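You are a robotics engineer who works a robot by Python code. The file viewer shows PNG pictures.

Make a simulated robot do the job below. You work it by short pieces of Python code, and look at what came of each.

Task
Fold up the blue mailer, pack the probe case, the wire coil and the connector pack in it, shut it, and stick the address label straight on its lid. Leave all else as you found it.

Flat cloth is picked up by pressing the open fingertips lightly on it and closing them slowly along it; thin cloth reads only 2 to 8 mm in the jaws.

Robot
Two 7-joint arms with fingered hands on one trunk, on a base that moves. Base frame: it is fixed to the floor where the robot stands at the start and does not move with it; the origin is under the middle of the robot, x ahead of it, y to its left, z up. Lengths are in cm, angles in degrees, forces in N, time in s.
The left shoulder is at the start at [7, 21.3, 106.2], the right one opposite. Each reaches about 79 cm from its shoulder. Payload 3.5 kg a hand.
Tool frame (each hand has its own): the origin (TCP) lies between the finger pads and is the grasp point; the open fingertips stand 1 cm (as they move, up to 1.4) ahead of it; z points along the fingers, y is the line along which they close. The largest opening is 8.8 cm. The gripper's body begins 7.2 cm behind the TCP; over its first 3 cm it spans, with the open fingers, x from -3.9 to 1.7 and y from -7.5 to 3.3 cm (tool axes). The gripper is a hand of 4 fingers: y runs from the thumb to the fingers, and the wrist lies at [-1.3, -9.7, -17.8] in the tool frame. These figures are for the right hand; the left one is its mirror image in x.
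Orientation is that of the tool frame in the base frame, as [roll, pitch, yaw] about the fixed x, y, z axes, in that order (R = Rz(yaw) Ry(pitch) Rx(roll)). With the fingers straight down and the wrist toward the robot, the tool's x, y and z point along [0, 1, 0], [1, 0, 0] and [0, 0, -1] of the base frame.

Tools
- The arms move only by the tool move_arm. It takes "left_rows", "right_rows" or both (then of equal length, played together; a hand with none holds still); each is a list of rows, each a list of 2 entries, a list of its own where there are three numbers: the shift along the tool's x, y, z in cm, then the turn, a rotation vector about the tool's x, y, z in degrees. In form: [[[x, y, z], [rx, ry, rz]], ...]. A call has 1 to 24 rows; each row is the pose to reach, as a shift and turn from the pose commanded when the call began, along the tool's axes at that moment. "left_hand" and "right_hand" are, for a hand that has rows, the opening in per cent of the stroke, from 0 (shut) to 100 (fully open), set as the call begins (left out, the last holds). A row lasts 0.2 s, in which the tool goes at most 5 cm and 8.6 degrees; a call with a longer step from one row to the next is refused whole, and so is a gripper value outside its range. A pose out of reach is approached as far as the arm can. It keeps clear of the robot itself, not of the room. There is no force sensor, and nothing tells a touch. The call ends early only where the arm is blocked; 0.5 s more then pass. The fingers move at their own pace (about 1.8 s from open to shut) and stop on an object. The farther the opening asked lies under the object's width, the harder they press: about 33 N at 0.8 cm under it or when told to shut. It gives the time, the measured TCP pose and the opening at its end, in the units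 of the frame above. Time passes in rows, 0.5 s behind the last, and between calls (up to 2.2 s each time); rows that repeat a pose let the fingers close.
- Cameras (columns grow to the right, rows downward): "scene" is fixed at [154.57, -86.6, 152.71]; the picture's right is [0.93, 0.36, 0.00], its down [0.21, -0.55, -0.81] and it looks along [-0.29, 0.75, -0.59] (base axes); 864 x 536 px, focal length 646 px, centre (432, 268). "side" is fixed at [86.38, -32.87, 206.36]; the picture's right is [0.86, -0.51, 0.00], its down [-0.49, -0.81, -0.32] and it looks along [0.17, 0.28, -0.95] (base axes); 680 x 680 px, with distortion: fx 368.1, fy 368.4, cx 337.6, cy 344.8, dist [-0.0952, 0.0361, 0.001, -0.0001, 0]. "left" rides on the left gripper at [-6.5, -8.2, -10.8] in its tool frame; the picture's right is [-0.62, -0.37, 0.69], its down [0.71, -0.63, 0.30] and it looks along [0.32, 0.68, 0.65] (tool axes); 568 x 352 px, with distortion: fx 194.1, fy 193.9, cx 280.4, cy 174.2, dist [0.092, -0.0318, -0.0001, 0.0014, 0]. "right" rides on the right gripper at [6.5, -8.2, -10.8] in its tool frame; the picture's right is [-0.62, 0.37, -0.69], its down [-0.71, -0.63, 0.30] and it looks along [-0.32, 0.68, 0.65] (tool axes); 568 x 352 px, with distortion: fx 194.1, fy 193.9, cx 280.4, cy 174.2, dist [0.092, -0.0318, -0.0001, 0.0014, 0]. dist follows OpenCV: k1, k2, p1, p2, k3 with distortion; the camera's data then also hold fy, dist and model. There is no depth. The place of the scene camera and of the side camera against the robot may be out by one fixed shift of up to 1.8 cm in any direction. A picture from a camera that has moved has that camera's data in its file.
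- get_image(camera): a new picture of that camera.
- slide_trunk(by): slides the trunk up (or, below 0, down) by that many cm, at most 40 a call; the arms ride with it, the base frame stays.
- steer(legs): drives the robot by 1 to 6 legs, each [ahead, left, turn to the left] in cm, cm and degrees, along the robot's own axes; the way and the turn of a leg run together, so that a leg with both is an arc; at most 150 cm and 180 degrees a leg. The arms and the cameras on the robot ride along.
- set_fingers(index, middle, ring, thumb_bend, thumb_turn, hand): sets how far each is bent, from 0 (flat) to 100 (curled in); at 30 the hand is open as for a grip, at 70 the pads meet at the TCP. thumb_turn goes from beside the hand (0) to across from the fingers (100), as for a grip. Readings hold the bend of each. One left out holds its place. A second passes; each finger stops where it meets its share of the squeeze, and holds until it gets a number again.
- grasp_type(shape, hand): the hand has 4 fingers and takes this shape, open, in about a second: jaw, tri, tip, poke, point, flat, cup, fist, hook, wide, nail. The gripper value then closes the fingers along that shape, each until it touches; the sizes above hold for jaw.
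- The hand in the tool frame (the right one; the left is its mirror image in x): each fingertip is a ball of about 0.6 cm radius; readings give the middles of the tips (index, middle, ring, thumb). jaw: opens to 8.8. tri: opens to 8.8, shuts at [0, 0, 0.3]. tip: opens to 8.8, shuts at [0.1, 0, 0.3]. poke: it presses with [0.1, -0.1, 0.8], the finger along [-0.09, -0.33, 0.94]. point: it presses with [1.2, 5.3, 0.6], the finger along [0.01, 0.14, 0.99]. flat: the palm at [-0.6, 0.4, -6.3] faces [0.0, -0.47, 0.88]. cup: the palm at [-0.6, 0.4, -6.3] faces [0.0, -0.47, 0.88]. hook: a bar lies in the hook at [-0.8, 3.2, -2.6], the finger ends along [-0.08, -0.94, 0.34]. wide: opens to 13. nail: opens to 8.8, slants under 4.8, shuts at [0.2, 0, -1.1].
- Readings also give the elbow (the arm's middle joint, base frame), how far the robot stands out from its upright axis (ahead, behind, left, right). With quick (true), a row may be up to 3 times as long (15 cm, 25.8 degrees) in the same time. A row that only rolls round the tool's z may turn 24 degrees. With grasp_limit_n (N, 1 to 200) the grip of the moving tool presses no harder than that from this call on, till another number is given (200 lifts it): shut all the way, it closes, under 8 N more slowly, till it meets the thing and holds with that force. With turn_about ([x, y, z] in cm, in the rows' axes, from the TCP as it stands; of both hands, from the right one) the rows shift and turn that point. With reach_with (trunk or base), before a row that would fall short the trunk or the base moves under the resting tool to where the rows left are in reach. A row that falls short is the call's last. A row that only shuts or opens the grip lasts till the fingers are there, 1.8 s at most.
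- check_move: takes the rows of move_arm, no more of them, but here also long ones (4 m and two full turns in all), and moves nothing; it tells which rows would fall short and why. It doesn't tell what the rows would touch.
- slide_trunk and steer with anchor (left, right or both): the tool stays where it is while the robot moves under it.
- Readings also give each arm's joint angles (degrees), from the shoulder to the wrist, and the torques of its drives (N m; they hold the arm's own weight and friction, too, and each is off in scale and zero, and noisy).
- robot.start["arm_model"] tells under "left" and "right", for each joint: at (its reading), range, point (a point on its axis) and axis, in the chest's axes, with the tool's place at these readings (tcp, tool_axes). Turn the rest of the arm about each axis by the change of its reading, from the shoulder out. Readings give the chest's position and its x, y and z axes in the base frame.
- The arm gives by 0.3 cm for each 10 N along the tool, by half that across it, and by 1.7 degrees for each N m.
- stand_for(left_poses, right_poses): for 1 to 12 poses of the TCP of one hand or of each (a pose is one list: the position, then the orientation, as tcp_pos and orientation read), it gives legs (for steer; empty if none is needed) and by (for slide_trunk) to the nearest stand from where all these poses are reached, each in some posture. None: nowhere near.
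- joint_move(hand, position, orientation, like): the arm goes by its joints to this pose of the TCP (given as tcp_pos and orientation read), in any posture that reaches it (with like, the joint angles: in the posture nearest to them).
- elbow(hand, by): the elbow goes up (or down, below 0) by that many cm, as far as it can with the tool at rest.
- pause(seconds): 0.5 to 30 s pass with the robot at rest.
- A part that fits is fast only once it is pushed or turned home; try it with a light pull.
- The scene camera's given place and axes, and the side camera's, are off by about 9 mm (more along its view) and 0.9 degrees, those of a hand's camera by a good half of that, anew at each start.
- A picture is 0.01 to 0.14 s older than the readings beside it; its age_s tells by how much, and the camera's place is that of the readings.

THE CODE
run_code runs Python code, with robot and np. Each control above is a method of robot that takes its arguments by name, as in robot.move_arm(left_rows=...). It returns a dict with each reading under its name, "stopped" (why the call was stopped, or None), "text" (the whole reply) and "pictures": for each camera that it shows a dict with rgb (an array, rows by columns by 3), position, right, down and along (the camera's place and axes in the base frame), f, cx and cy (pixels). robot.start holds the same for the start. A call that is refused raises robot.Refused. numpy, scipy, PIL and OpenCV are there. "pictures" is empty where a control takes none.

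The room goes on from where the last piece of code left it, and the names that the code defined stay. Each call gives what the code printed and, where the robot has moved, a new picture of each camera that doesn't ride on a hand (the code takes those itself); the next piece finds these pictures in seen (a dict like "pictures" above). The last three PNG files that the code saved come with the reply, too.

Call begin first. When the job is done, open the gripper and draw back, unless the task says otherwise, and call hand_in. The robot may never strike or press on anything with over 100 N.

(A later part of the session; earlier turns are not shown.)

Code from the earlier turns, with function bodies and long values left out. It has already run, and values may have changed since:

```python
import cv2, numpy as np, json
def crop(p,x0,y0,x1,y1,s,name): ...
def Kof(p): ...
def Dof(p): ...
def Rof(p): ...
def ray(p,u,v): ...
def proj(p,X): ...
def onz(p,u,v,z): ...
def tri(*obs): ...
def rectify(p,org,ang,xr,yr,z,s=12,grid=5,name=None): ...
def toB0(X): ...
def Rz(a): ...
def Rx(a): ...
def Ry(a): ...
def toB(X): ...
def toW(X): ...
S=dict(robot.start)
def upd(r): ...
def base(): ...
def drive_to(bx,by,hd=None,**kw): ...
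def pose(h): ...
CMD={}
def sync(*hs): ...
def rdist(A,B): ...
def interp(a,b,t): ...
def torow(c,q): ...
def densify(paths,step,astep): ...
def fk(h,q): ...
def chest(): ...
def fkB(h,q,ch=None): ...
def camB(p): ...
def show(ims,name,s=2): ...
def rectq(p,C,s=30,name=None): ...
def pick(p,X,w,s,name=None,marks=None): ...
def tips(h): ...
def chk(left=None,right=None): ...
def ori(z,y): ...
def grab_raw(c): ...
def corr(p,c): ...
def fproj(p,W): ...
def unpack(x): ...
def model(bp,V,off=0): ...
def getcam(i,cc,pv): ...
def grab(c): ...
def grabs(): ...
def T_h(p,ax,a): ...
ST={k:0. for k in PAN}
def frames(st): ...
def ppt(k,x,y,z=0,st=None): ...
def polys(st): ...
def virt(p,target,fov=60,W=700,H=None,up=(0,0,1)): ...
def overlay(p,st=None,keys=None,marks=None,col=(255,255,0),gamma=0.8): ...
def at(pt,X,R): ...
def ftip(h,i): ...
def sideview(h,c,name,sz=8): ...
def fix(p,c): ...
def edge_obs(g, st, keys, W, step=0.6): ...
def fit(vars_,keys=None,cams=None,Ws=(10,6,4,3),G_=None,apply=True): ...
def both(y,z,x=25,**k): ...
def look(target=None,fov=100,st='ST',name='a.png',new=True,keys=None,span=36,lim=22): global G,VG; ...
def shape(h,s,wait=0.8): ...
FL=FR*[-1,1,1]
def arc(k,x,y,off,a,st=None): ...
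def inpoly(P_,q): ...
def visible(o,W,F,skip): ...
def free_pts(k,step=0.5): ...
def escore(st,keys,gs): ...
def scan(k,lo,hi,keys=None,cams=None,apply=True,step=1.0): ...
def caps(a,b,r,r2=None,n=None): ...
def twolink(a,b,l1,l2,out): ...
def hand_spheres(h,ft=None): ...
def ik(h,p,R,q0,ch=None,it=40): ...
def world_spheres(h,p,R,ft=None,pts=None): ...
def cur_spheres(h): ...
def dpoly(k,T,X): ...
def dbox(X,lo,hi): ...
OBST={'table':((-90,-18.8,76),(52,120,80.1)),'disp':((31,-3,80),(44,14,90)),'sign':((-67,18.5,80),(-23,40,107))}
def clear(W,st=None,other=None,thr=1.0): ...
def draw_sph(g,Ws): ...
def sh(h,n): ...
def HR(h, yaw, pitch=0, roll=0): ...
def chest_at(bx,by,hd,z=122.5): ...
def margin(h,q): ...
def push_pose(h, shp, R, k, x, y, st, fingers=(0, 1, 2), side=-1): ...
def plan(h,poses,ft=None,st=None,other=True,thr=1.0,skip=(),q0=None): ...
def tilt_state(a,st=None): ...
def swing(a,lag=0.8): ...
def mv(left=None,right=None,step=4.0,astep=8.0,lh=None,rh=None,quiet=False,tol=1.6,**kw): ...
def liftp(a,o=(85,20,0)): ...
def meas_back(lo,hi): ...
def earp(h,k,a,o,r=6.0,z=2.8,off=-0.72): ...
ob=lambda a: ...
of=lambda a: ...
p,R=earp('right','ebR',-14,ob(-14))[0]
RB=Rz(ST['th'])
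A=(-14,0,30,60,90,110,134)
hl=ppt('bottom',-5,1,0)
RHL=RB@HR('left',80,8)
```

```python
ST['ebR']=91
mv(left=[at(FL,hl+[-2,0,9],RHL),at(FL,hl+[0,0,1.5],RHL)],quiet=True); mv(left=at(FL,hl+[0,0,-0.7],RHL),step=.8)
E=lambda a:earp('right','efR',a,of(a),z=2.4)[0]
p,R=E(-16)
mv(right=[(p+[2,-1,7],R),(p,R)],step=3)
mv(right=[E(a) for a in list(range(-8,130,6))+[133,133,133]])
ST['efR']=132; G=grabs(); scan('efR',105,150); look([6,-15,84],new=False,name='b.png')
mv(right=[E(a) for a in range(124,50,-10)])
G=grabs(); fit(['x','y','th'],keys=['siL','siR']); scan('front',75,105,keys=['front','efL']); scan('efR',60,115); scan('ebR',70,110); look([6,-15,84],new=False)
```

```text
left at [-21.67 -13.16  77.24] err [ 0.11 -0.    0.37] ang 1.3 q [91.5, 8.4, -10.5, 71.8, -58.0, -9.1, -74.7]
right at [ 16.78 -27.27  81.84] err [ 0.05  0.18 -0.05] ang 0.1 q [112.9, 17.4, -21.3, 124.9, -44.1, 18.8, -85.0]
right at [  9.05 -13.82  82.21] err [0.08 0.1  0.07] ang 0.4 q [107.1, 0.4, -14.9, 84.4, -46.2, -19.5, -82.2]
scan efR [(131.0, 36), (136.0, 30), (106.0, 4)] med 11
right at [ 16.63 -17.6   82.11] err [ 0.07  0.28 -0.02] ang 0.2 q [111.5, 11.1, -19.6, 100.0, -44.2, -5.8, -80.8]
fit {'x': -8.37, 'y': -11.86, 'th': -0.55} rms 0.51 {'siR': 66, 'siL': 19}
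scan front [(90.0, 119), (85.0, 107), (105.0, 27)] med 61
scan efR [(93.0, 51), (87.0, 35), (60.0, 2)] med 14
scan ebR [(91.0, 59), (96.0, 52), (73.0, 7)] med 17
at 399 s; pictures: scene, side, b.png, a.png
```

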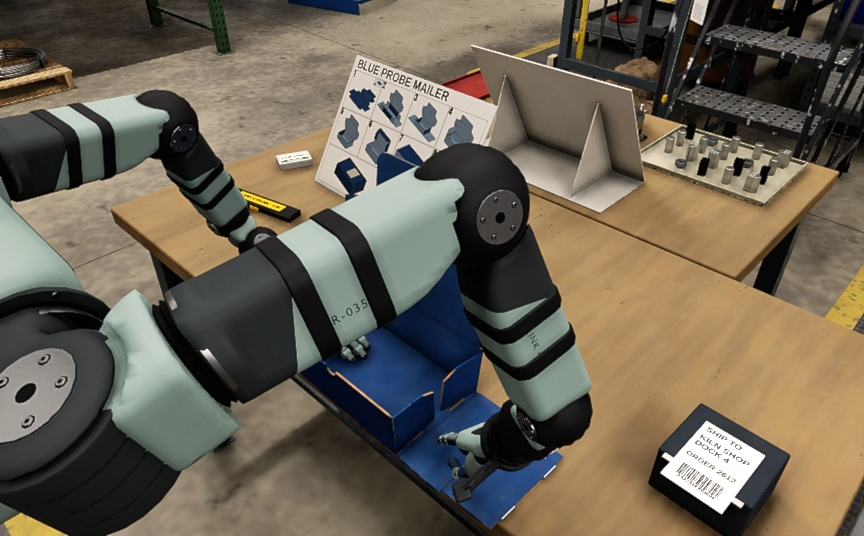

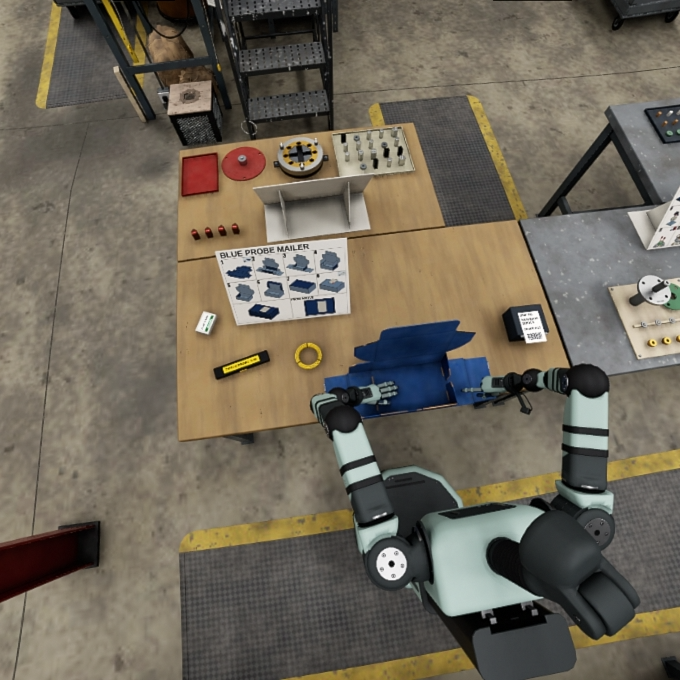

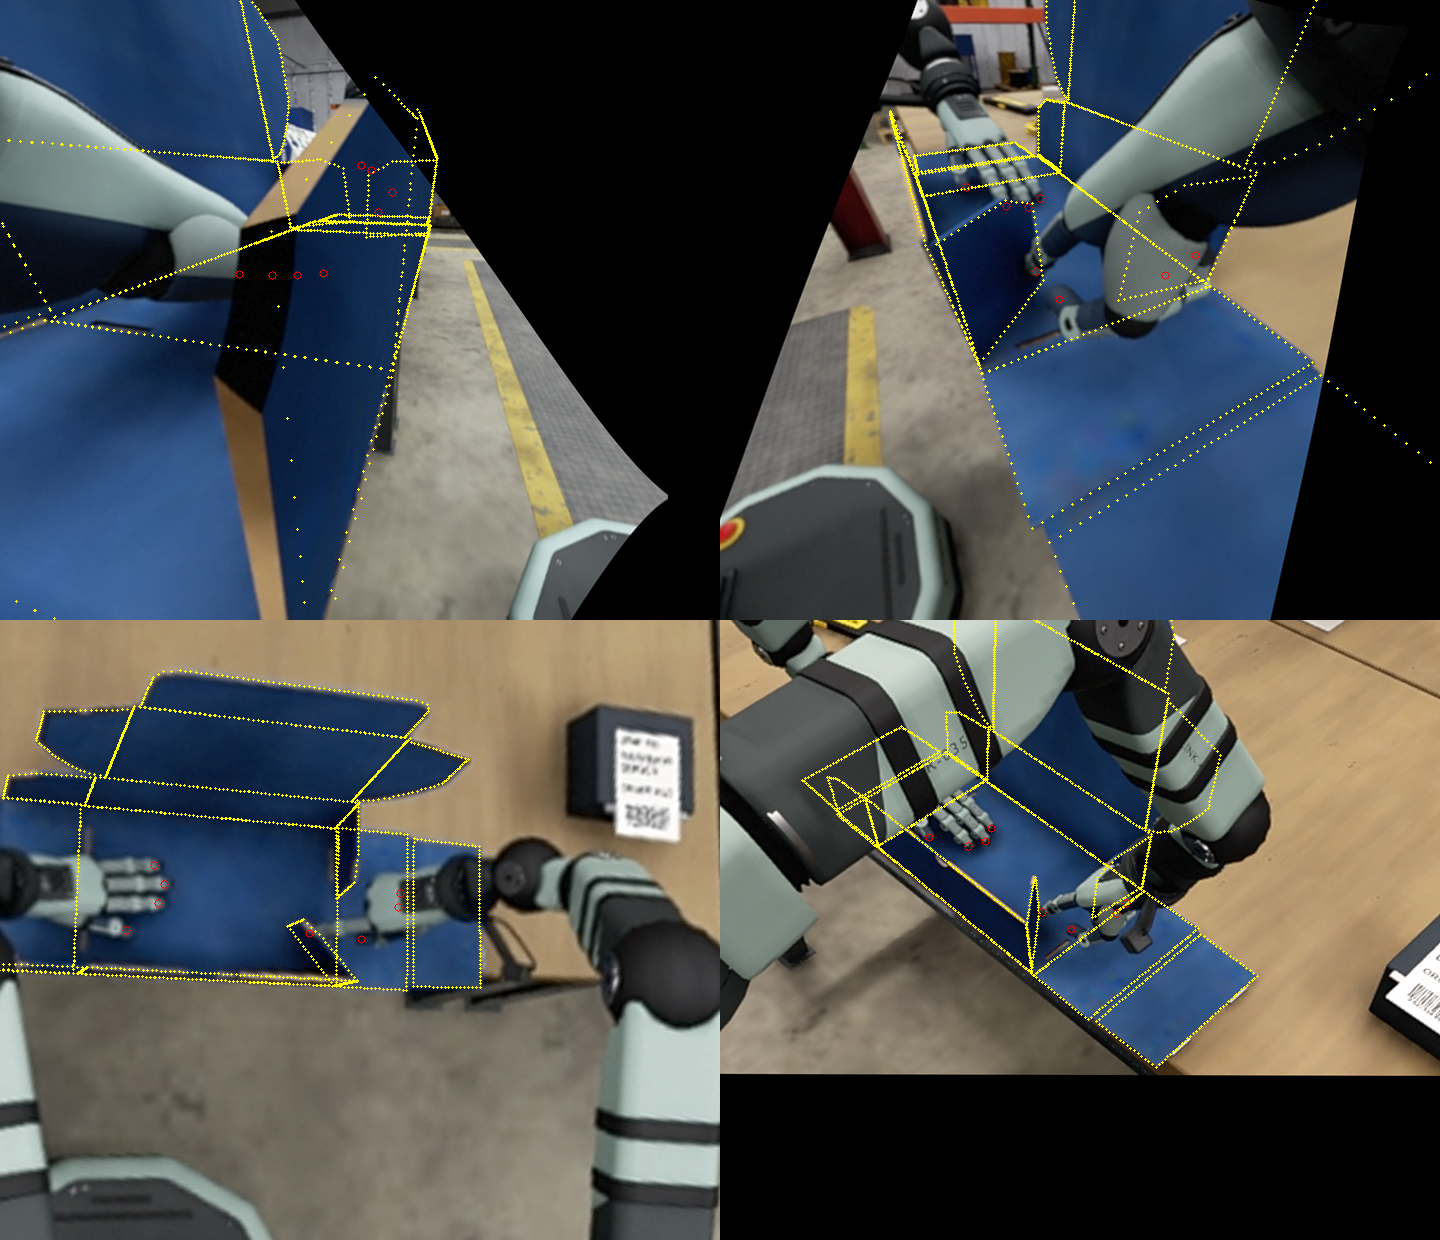

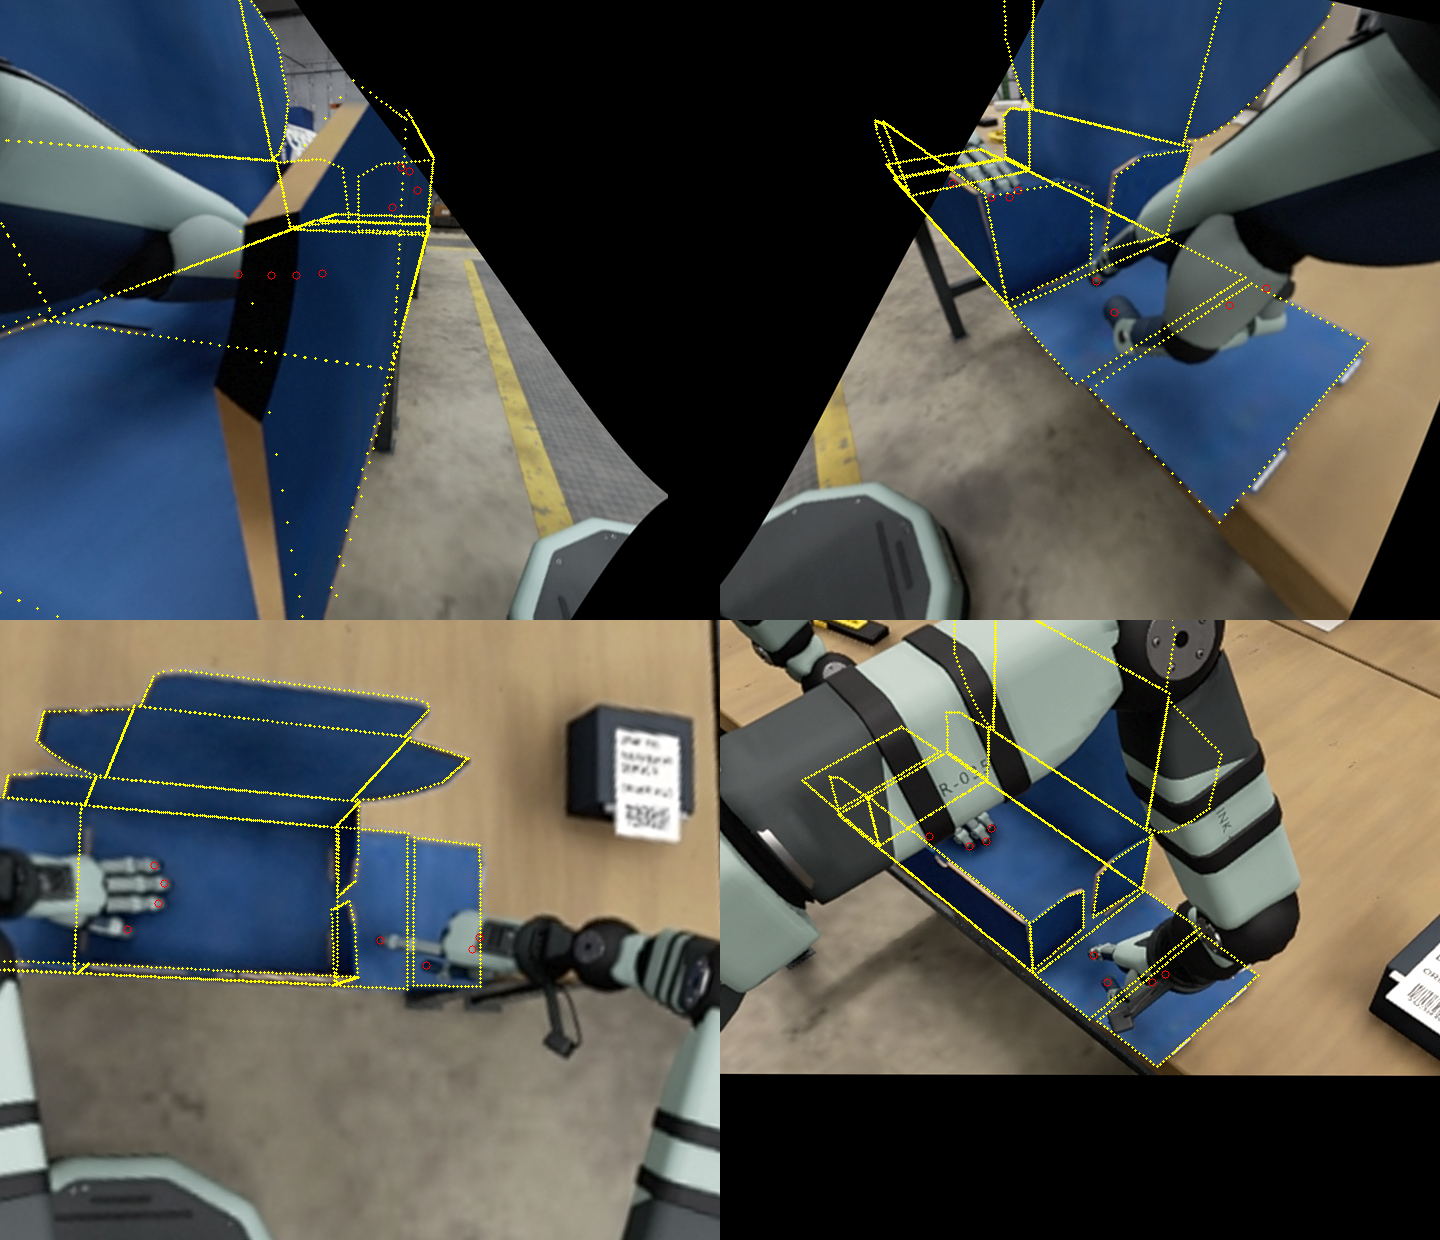

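```python
ST.update(front=88,efR=91,ebR=92)
mv(left=[at(FL,hl+[-2,0,3],RHL),at(FL,hl+[-16,0,15],RHL)],right=[(CMD['right'][0]+[3,0,5],None),([12,-18,97],HR('right',65))],step=3)
shape('right','jaw',0)
for _ in range(2): upd(robot.set_fingers(middle=100,ring=100,thumb_bend=100,thumb_turn=70,hand='left'))
print(S['left_fingertips'],sh('left','stick'))
G=grabs(); fit(['x','y','th'],keys=['siL','siR']); scan('efL',-15,30); scan('ebL',-15,30); RB=Rz(ST['th'])
RHR=RB@HR('right',70); hr=ppt('bottom',0,0,0)
plan('right',[(hr+[0,0,10],RHR),(hr+[0,0,0.8],RHR)],sh('right','jaw'),other=None)
plan('left',[earp('left','ebL',a,ob(a))[0] for a in A],st=[earp('left','ebL',max(a,0),ob(a))[1] for a in A],other=world_spheres('right',hr+[0,0,.8],RHR,sh('right','jaw')));
```

```text
left at [-37.62 -13.26  92.73] err [ 0.15 -0.1   0.16] ang 0.1 q [115.0, 23.8, -27.0, 77.9, -72.3, -30.4, -73.2]
right at [ 12.11 -17.8   96.89] err [ 0.11  0.2  -0.11] ang 0.2 q [138.5, 8.1, -22.2, 118.9, -47.4, -9.9, -74.1]
[[-0.98, 8.04, -2.06], [0.87, 2.07, 0.47], [2.51, 1.5, 0.1], [-2.83, 3.18, -3.54]] [[-0.93  8.08 -1.97]
 [ 0.74 -1.33 -4.13]
 [ 1.91 -1.89 -3.75]
 [-1.95  3.03 -3.01]]
fit {'x': -10.08, 'y': -12.08, 'th': -1.33} rms 0.70 {'siL': 106, 'siR': 86}
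scan efL [(-1.0, 82), (2.0, 79)] med 20
scan ebL [(1.0, 76), (24.0, 9)] med 23
0 [-10.08 -12.08  90.4 ] e0.0 m7 [122, -15, 4, 94, -32, 0, -45] []
1 [-10.08 -12.08  81.2 ] e0.0 m7 [105, -15, 2, 83, -31, 5, -48] [(-0.2, 'middle', 'bottom'), (-0.1, 'index', 'bottom'), (0.0, 'thumb', 'bottom'), (0.1, 'ring', 'bottom'), (0.2, 'middle', 'table')]
0 [-36.07   1.95  82.09] e4.1 m22 [83, 18, 28, 24, 0, -72, -123] [(0.6, 'middle', 'table')]
1 [-36.59   0.15  82.27] e2.4 m22 [83, 19, 28, 24, 0, -72, -121] [(-0.0, 'index', 'ebL'), (0.8, 'middle', 'table')]
2 [-36.44  -3.77  82.64] e0.0 m37 [90, 24, 28, 40, 2, -62, -119] [(-0.0, 'index', 'ebL'), (0.9, 'middle', 'siL')]
3 [-34.69  -7.12  82.94] e0.0 m52 [99, 30, 27, 63, 5, -47, -116] [(0.0, 'index', 'ebL')]
4 [-31.86  -9.21  83.08] e0.0 m55 [103, 33, 29, 76, 8, -35, -111] [(0.0, 'index', 'ebL')]
5 [-29.74  -9.73  83.07] e0.0 m55 [104, 33, 30, 80, 9, -29, -107] [(0.1, 'index', 'ebL')]
6 [-27.36  -9.41  82.94] e0.0 m54 [103, 31, 33, 82, 10, -24, -102] [(0.1, 'index', 'ebL')]
at 405 s; pictures: scene, side
```

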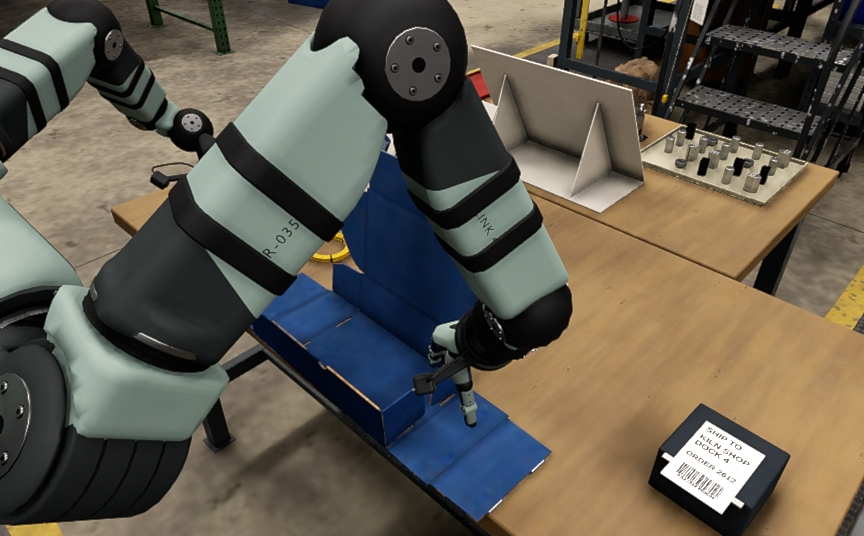

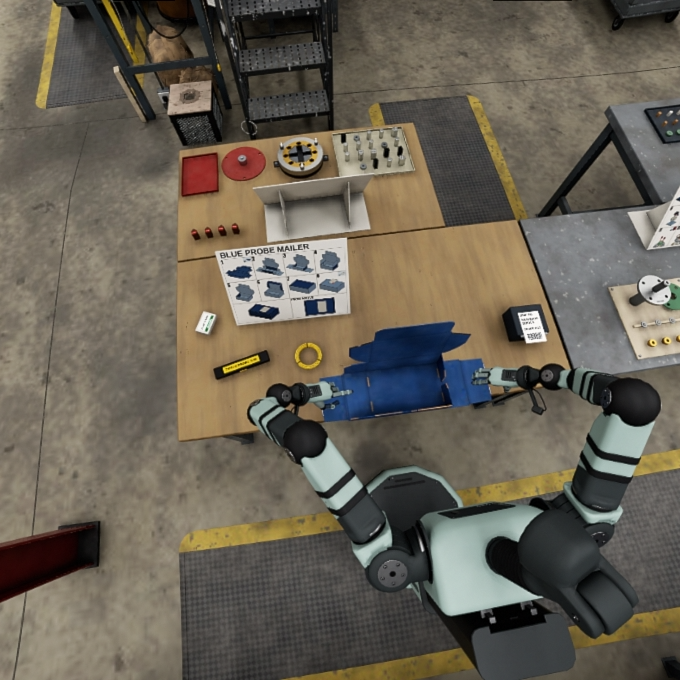

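```python
ST.update(efL=0,ebL=0)
for _ in range(3): upd(robot.set_fingers(middle=100,ring=100,thumb_bend=100,thumb_turn=70,hand='left')); print(S['left_fingertips'])
drive_to(-9,-60,90); upd(robot.pause(seconds=1)); sync()
OBST['coil']=((-46.8,-0.5,80),(-36.5,10,81.8))
G=grabs(); fit(['x','y','th'],keys=['siL','siR']); scan('back',75,100,keys=['tuck','flL','flR']); RB=Rz(ST['th'])
ob=lambda a:(95-0.18*a,-8,0)
Wr=world_spheres('right',hr+[0,0,.8],RHR,sh('right','jaw'))
plan('left',[earp('left','ebL',a,ob(a),z=2.4)[0] for a in A],st=[earp('left','ebL',max(a,0),ob(a))[1] for a in A],other=Wr);
ST['ebL']=91
plan('left',[earp('left','efL',a,of(a),z=2.4)[0] for a in A],st=[earp('left','efL',max(a,0),of(a))[1] for a in A],other=Wr); ST['ebL']=0
plan('right',[(hr+[0,0,10],RHR),(hr+[0,0,0.8],RHR)],sh('right','jaw'),other=None);
```

```text
[[-0.98, 8.04, -2.06], [0.79, -0.9, -1.36], [1.97, -1.29, -1.63], [-2.85, 3.34, -3.56]]
[[-0.98, 8.04, -2.06], [0.79, -1.71, -3.21], [1.92, -2.03, -3.62], [-1.79, 3.04, -2.98]]
[[-0.98, 8.04, -2.06], [0.8, -1.24, -4.2], [2.02, -1.44, -4.59], [-1.79, 3.04, -2.98]]
base [ -9.15 -59.46  89.76]
fit {'x': -10.07, 'y': -11.99, 'th': -1.32} rms 0.61 {'siL': 103, 'siR': 89}
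scan back [(83.0, 313), (99.0, 42), (91.0, 34)] med 42
0 [-36.3    1.25  81.69] e0.0 m16 [78, 20, 14, 19, -45, -67, -80] []
1 [-36.78  -0.51  81.87] e0.0 m17 [79, 21, -1, 20, -64, -55, -62] [(-0.0, 'index', 'ebL')]
2 [-36.54  -4.37  82.25] e0.0 m2 [88, 5, -50, 47, -82, -7, -54] [(-0.0, 'index', 'ebL')]
3 [-34.73  -7.64  82.55] e0.0 m2 [92, -5, -54, 70, -82, 2, -62] [(0.0, 'index', 'ebL')]
4 [-31.84  -9.64  82.69] e0.0 m3 [94, -12, -54, 83, -81, 8, -62] [(0.0, 'index', 'ebL')]
5 [-29.7  -10.1   82.67] e0.0 m5 [95, -17, -53, 88, -79, 11, -60] [(0.1, 'index', 'ebL')]
6 [-27.3   -9.71  82.54] e0.0 m2 [96, -21, -51, 90, -75, 14, -54] [(0.1, 'index', 'ebL')]
0 [-35.86 -26.34  81.9 ] e0.0 m15 [107, 15, -32, 129, -60, 19, -97] []
1 [-36.48 -24.37  81.95] e0.0 m19 [108, 13, -33, 124, -59, 14, -94] [(0.1, 'index', 'efL')]
2 [-36.47 -20.08  82.06] e0.0 m26 [109, 9, -32, 114, -57, 6, -90] [(0.1, 'index', 'efL')]
3 [-34.79 -16.4   82.14] e0.0 m27 [109, 5, -30, 106, -56, -1, -86] [(0.1, 'index', 'efL')]
4 [-31.97 -14.    82.18] e0.0 m24 [108, 1, -28, 99, -56, -6, -85] [(0.0, 'index', 'efL')]
5 [-29.83 -13.3   82.18] e0.0 m20 [108, -2, -26, 97, -55, -9, -86] [(0.0, 'index', 'efL')]
6 [-27.42 -13.38  82.14] e0.0 m17 [107, -6, -25, 96, -56, -11, -88] [(0.0, 'index', 'efL'), (0.8, 'ring', 'ebL')]
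0 [-10.08 -12.08  90.4 ] e0.0 m6 [127, -16, 5, 109, -34, 9, -50] []
1 [-10.08 -12.08  81.2 ] e0.0 m6 [109, -17, 2, 98, -32, 14, -53] [(-0.2, 'middle', 'bottom'), (-0.1, 'index', 'bottom'), (0.0, 'thumb', 'bottom'), (0.1, 'ring', 'bottom'), (0.2, 'middle', 'table')]
at 412 s; pictures: scene, side
```

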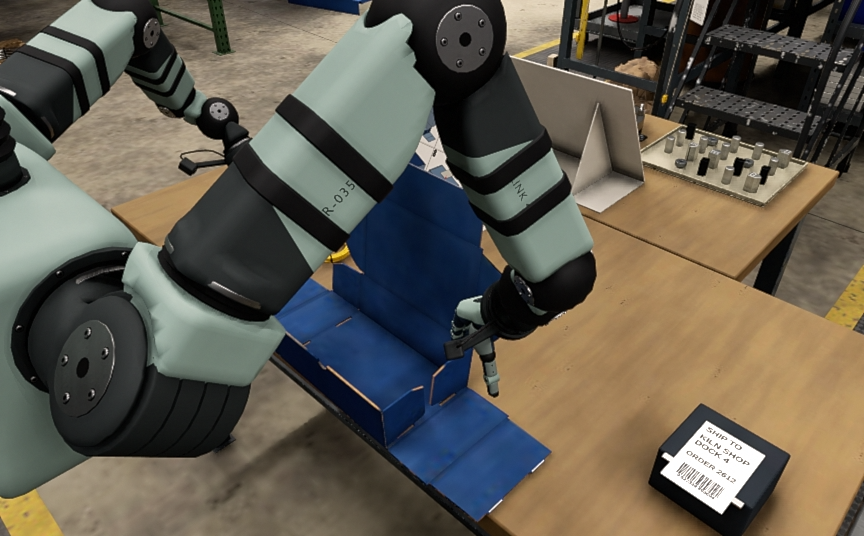

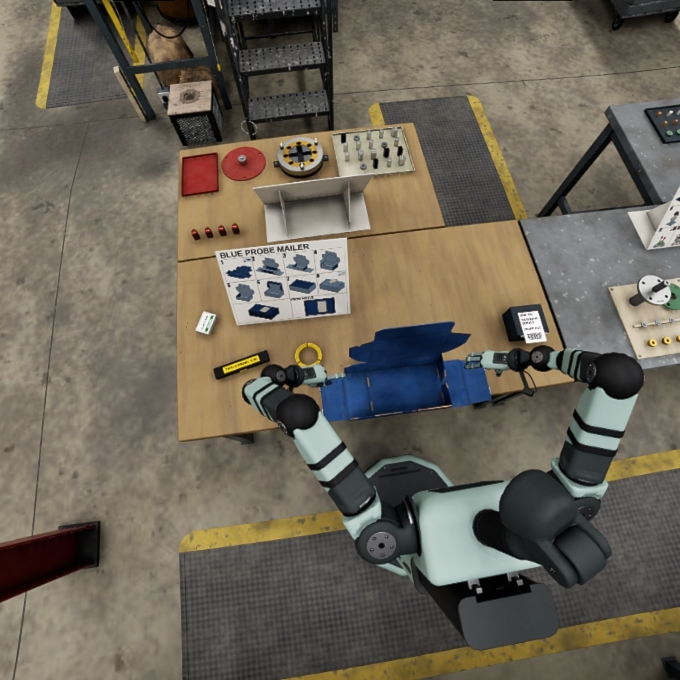

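```python
upd(robot.slide_trunk(by=-5,anchor='both')); sync(); print(chest()[0],pose('left')[0],pose('right')[0])
EL=lambda a:earp('left','ebL',a,ob(a),z=2.4)[0]
p,R=EL(-16); pathL=[(p+[-4,-1,9],R),(p+[-2,0,2],R),(p,R)]
plan('left',pathL); chk(left=pathL+[EL(a) for a in (0,30,60,90,132)])
pathR=[(hr+[12,-3,15],RHR),(hr+[1,0,11],RHR),(hr+[0,0,1.6],RHR)]
plan('right',pathR);
```

```text
[ -9.2  -55.3  116.34] [-38.69  -7.94  92.81] [ 11.14 -12.66  96.93]
0 [-40.21   0.49  90.67] e0.0 m19 [101, 26, 1, 34, -65, -69, -64] []
1 [-38.21   1.49  83.67] e0.0 m24 [89, 23, 9, 26, -54, -69, -73] []
2 [-36.21   1.49  81.67] e0.0 m23 [87, 21, 7, 26, -53, -65, -72] []
left hand would fall short: row 2, 3 (row 2: the arm is stretched; short by 1.3 cm and 0.0 degrees; another posture of the arm reaches the last pose; with reach_with the robot looks for a place from which the rows are in reach)
left fingertips at the last pose, as now bent (base frame): [[111.5, -14.9, 83.3], [103.4, -12.4, 87.2], [103.4, -11.1, 87.7], [106.5, -15.3, 84.9]]
0 [  1.92 -15.08  95.4 ] e0.0 m17 [146, -4, -12, 126, -46, -5, -65] []
1 [ -9.08 -12.08  91.4 ] e0.0 m6 [138, -17, 3, 113, -39, 4, -47] []
2 [-10.08 -12.08  82.  ] e0.0 m4 [120, -18, 2, 105, -36, 12, -50] [(0.6, 'middle', 'bottom'), (0.7, 'index', 'bottom'), (0.8, 'thumb', 'bottom'), (0.9, 'ring', 'bottom'), (1.0, 'middle', 'table')]
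at 414 s; pictures: scene, side
```

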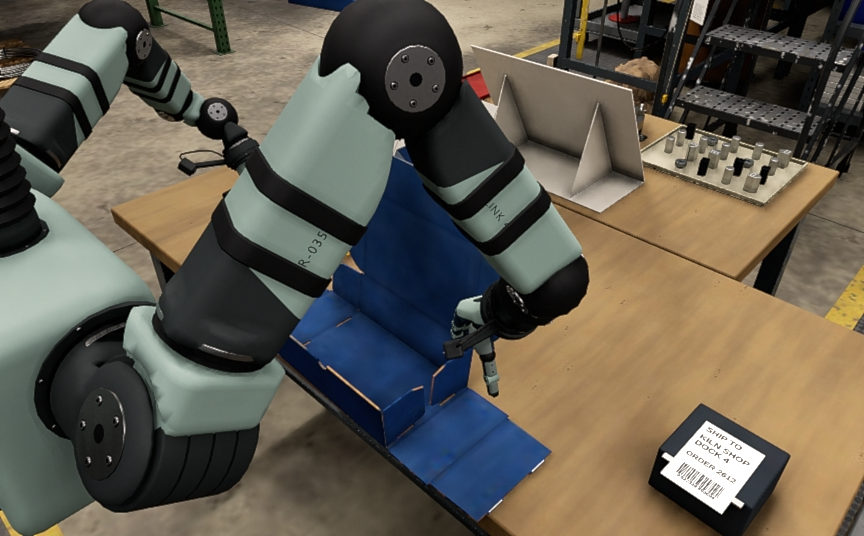

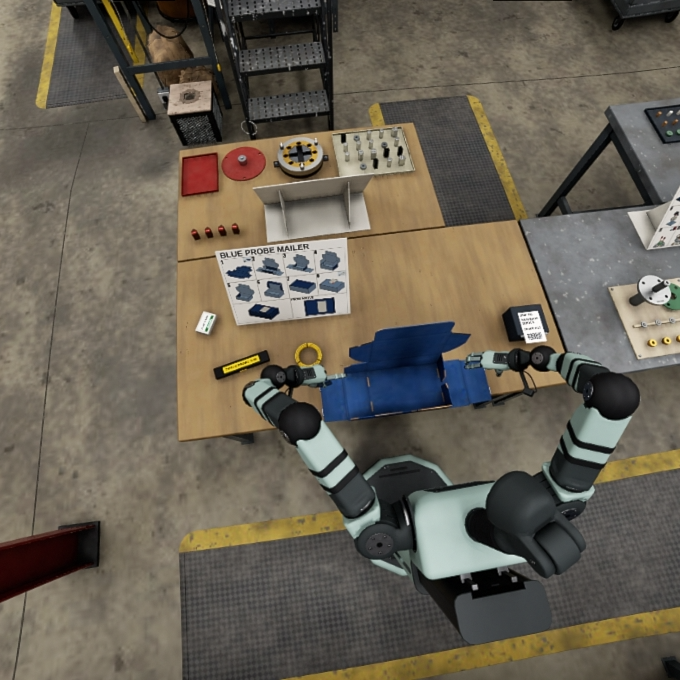

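```python
drive_to(-14,-55,90,anchor='both'); upd(robot.pause(seconds=1)); sync(); print(pose('left')[0],pose('right')[0])
chk(left=pathL+[EL(a) for a in (0,30,60,90,132)]); chk(right=pathR)
EF=lambda a:earp('left','efL',a,of(a),z=2.4)[0]
chk(left=[(EF(-16)[0]+[-2,0,9],EF(-16)[1])]+[EF(a) for a in (-16,0,30,60,90,132)])
```

```text
base [-14.14 -55.48  90.16]
[-38.7   -8.02  92.63] [ 11.21 -12.52  97.07]
every row is in reach
left fingertips at the last pose, as now bent (base frame): [[111.5, -15.0, 83.4], [103.4, -12.5, 87.4], [103.4, -11.2, 87.9], [106.5, -15.3, 85.0]]
every row is in reach
right fingertips at the last pose, as now bent (base frame): [[114.4, -19.1, 81.7], [115.4, -18.1, 81.6], [116.4, -17.1, 81.9], [122.1, -25.7, 81.8]]
left hand would fall short: row 1, 2 (row 1: joint 4 at its end (1 is at the shoulder); short by 2.7 cm and 5.0 degrees; another posture of the arm reaches the last pose; with reach_with the robot looks for a place from which the rows are in reach)
left fingertips at the last pose, as now bent (base frame): [[108.6, -21.3, 83.0], [102.3, -15.8, 86.9], [102.8, -14.6, 87.5], [103.9, -19.7, 84.6]]
at 417 s; pictures: scene, side
```

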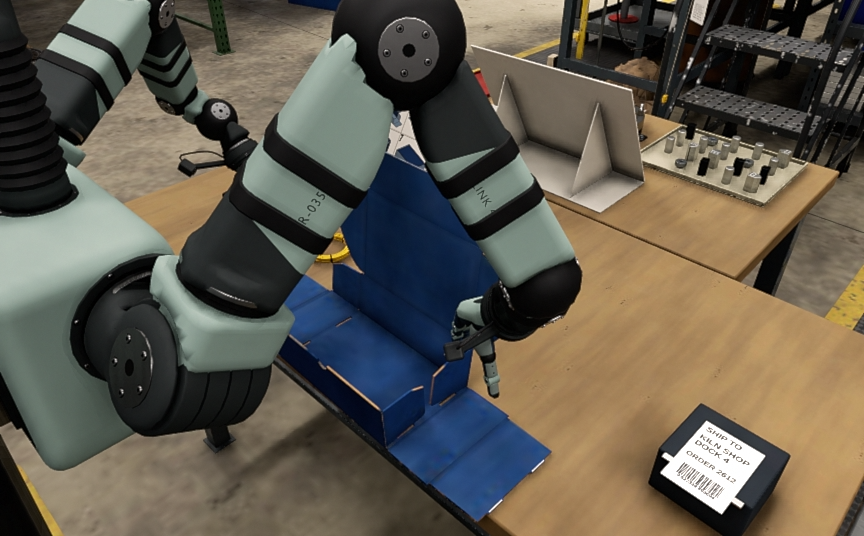

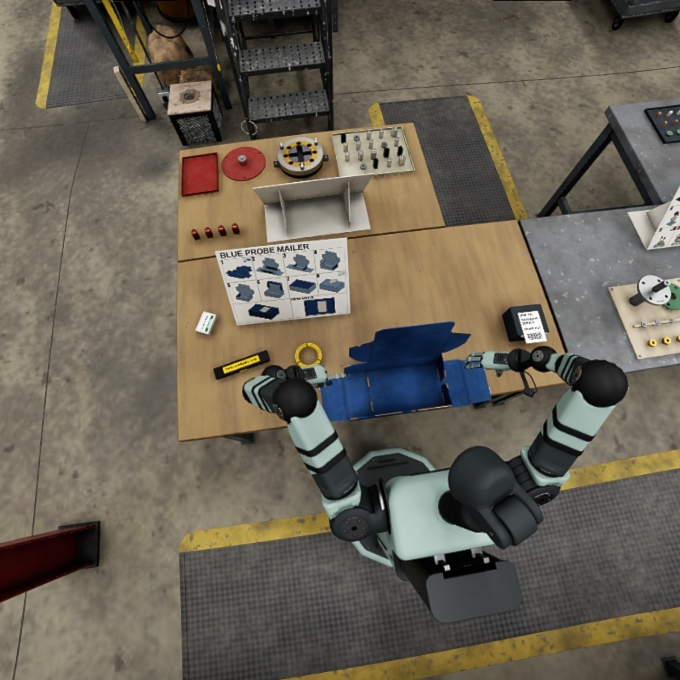

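```python
import inspect
print(ST)
print(base(), chest())
for h in ('left','right'):
    print(h, pose(h)[0].round(2))
print('hr',hr, 'pathR',[np.round(p[0],1) for p in pathR])
print('pathL',[np.round(p[0],1) for p in pathL])
look([-10,-12,84],name='a.png')
```

```text
{'bottom': 0.0, 'front': 88, 'back': 83.0, 'lid': 0, 'tuck': 0, 'efR': 91, 'ebR': 92, 'flR': 0, 'soR': 0, 'sbR': 0.0, 'siR': 0.0, 'efL': 0, 'ebL': 0, 'flL': 0.0, 'soL': 0, 'sbL': 0.0, 'siL': 0.0, 'x': np.float64(-10.071788908834888), 'y': np.float64(-11.988236673926155), 'th': np.float64(-1.3216848584258902), 'z': 80.4, 'rx': 0, 'ry': 0}
[-14.14 -55.48  90.16] (array([-13.94, -50.95, 116.29]), array([[ 0.  , -1.  , -0.  ],
       [ 1.  ,  0.  ,  0.04],
       [-0.04, -0.  ,  1.  ]]))
left [-38.7   -8.02  92.63]
right [ 11.21 -12.52  97.07]
hr [-10.08 -12.08  80.4 ] pathR [array([  1.9, -15.1,  95.4]), array([ -9.1, -12.1,  91.4]), array([-10.1, -12.1,  82. ])]
pathL [array([-40.2,   0.5,  90.7]), array([-38.2,   1.5,  83.7]), array([-36.2,   1.5,  81.7])]
<lambda> (a)
<lambda> (a)
at 417 s; pictures: a.png
```

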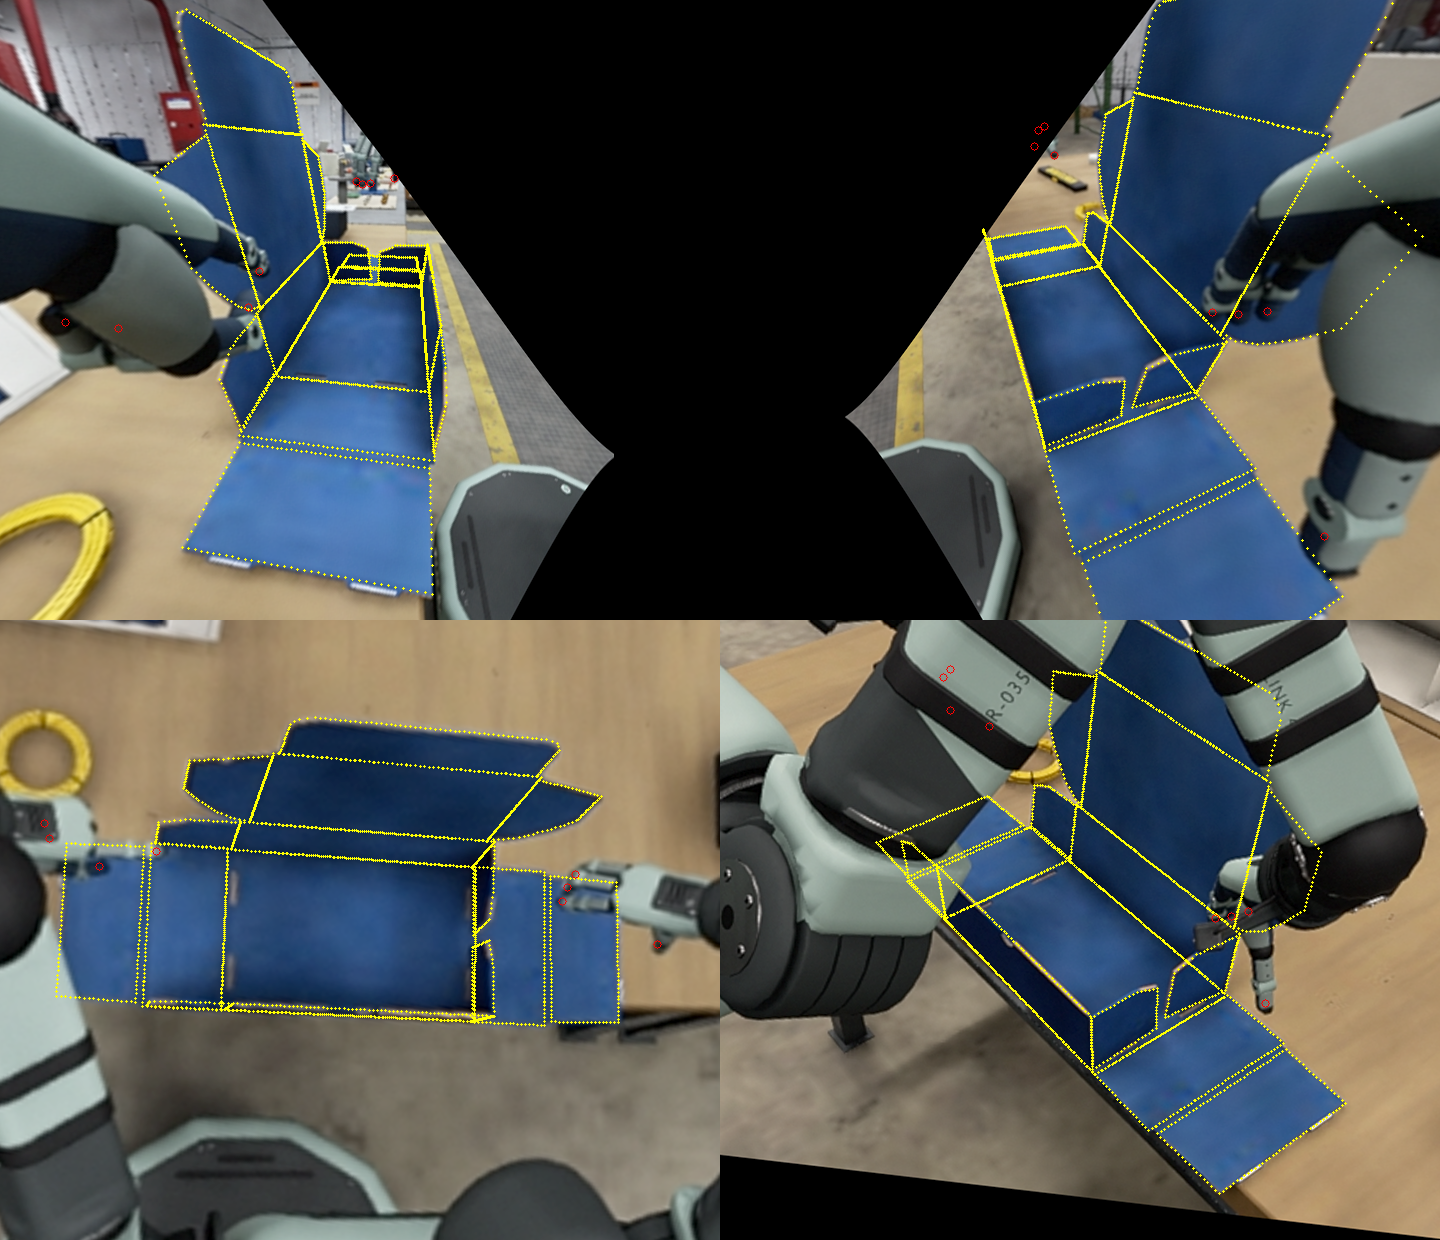

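```python
plan('right',pathR+[(hr+[0,0,0.1],RHR)],ft=sh('right','jaw'),skip=('table',))
plan('left',pathL+[EL(-8)],ft=sh('left','stick'),other=None)
mv(right=pathR,rh=60)
mv(right=[(hr+[0,0,0.9],RHR),(hr+[0,0,0.1],RHR)],step=0.6)
mv(left=pathL+[EL(-8)],step=3)
look([-20,-6,84],name='a.png')
```

```text
0 [  1.92 -15.08  95.4 ] e0.0 m8 [149, 1, -22, 136, -49, -7, -78] []
1 [ -9.08 -12.08  91.4 ] e0.0 m9 [141, -13, -3, 126, -44, 7, -58] []
2 [-10.08 -12.08  82.  ] e0.0 m8 [122, -14, -3, 118, -41, 18, -62] [(0.6, 'middle', 'bottom'), (0.7, 'index', 'bottom'), (0.8, 'thumb', 'bottom'), (0.9, 'ring', 'bottom')]
3 [-10.08 -12.08  80.5 ] e0.0 m9 [118, -14, -3, 116, -41, 19, -63] [(-0.7, 'thumb', 'bottom'), (-0.6, 'index', 'bottom'), (-0.6, 'ring', 'bottom'), (-0.5, 'middle', 'bottom'), (-0.5, 'middle', 'table')]
0 [-40.21   0.49  90.67] e0.0 m17 [117, 10, -25, 68, -66, -42, -72] []
1 [-38.21   1.49  83.67] e0.0 m22 [106, 10, -21, 61, -62, -38, -73] []
2 [-36.21   1.49  81.67] e0.0 m24 [103, 7, -20, 60, -60, -36, -72] []
3 [-36.55   0.51  81.77] e0.0 m24 [105, 6, -22, 65, -60, -33, -74] [(0.8, 'index', 'ebL')]
right at [-10.16 -12.33  81.95] err [-0.09 -0.26 -0.05] ang 0.1 q [121.7, -9.9, 0.8, 118.7, -37.2, 17.3, -64.7]
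right at [-10.34 -12.07  81.21] err [-0.26  0.    0.71] ang 0.4 q [119.8, -9.9, 0.7, 116.7, -37.2, 17.3, -64.6]
left at [-36.69   0.59  81.87] err [-0.14  0.08  0.1 ] ang 0.3 q [105.8, 6.6, -21.0, 66.2, -58.8, -33.3, -74.3]
at 425 s; pictures: scene, side, a.png
```

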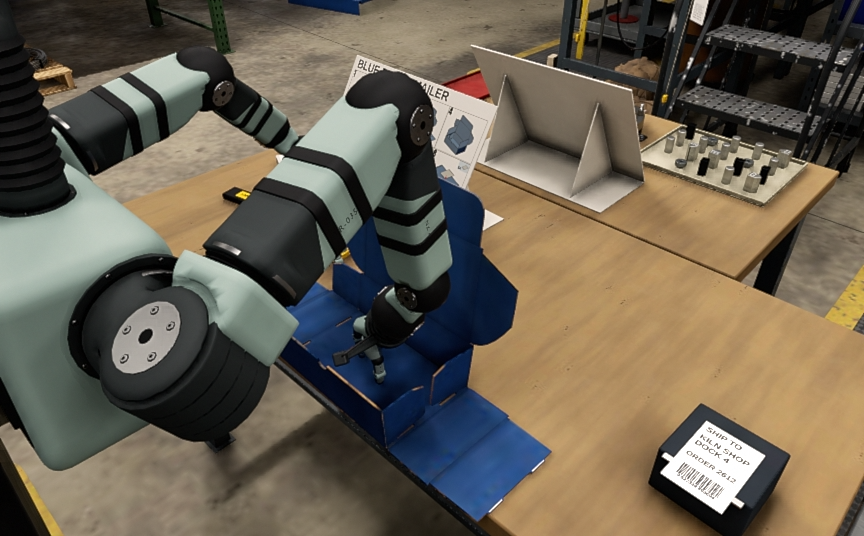

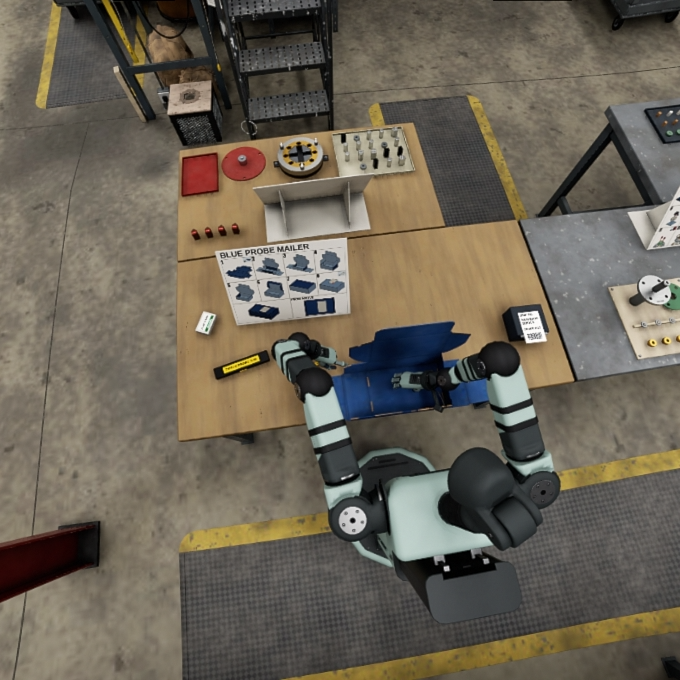

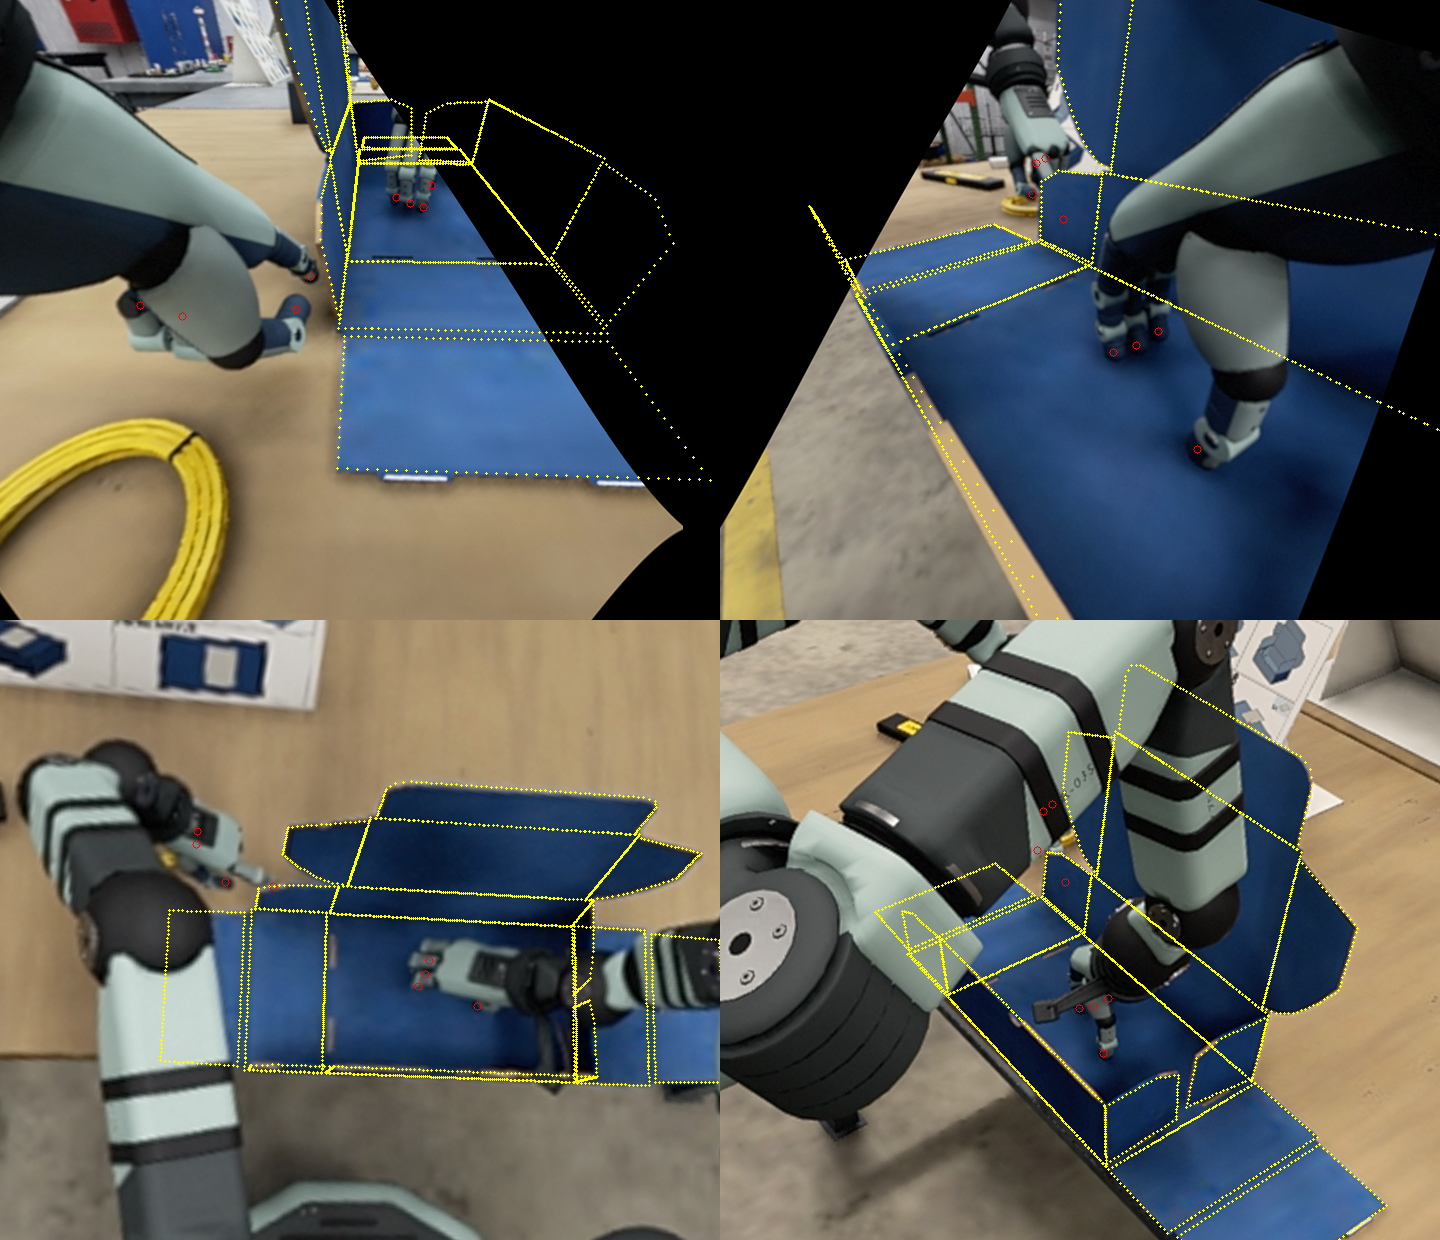

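```python
A=[-8,20,50,80,100,115,133]
plan('left',[EL(a) for a in A],ft=sh('left','stick'),st=[earp('left','ebL',a,ob(a),z=2.4)[1] for a in A],thr=0.6)
chk(left=[EL(a) for a in A])
```

```text
0 [-36.55   0.51  81.77] e0.0 m25 [105, 7, -21, 65, -59, -33, -74] [(-0.1, 'index', 'ebL')]
1 [-36.81  -3.11  82.12] e0.0 m25 [111, 3, -26, 82, -58, -24, -78] [(0.0, 'index', 'ebL')]
2 [-35.48  -6.66  82.46] e0.0 m21 [115, -1, -28, 96, -57, -15, -80] [(0.0, 'index', 'ebL')]
3 [-32.88  -9.14  82.66] e0.0 m17 [118, -6, -26, 106, -55, -7, -79] [(0.0, 'index', 'ebL')]
4 [-30.77  -9.96  82.69] e0.0 m14 [119, -8, -23, 110, -53, -2, -76] [(0.0, 'index', 'ebL')]
5 [-29.17 -10.1   82.66] e0.0 m12 [120, -10, -21, 112, -52, 1, -72] [(0.0, 'index', 'ebL')]
6 [-27.39  -9.74  82.55] e0.0 m10 [121, -13, -19, 112, -50, 4, -67] [(0.0, 'index', 'ebL')]
every row is in reach
left fingertips at the last pose, as now bent (base frame): [[111.6, -14.9, 83.4], [103.5, -12.5, 87.3], [103.5, -11.2, 87.9], [106.6, -15.3, 85.0]]
at 425 s; pictures: scene, side
```

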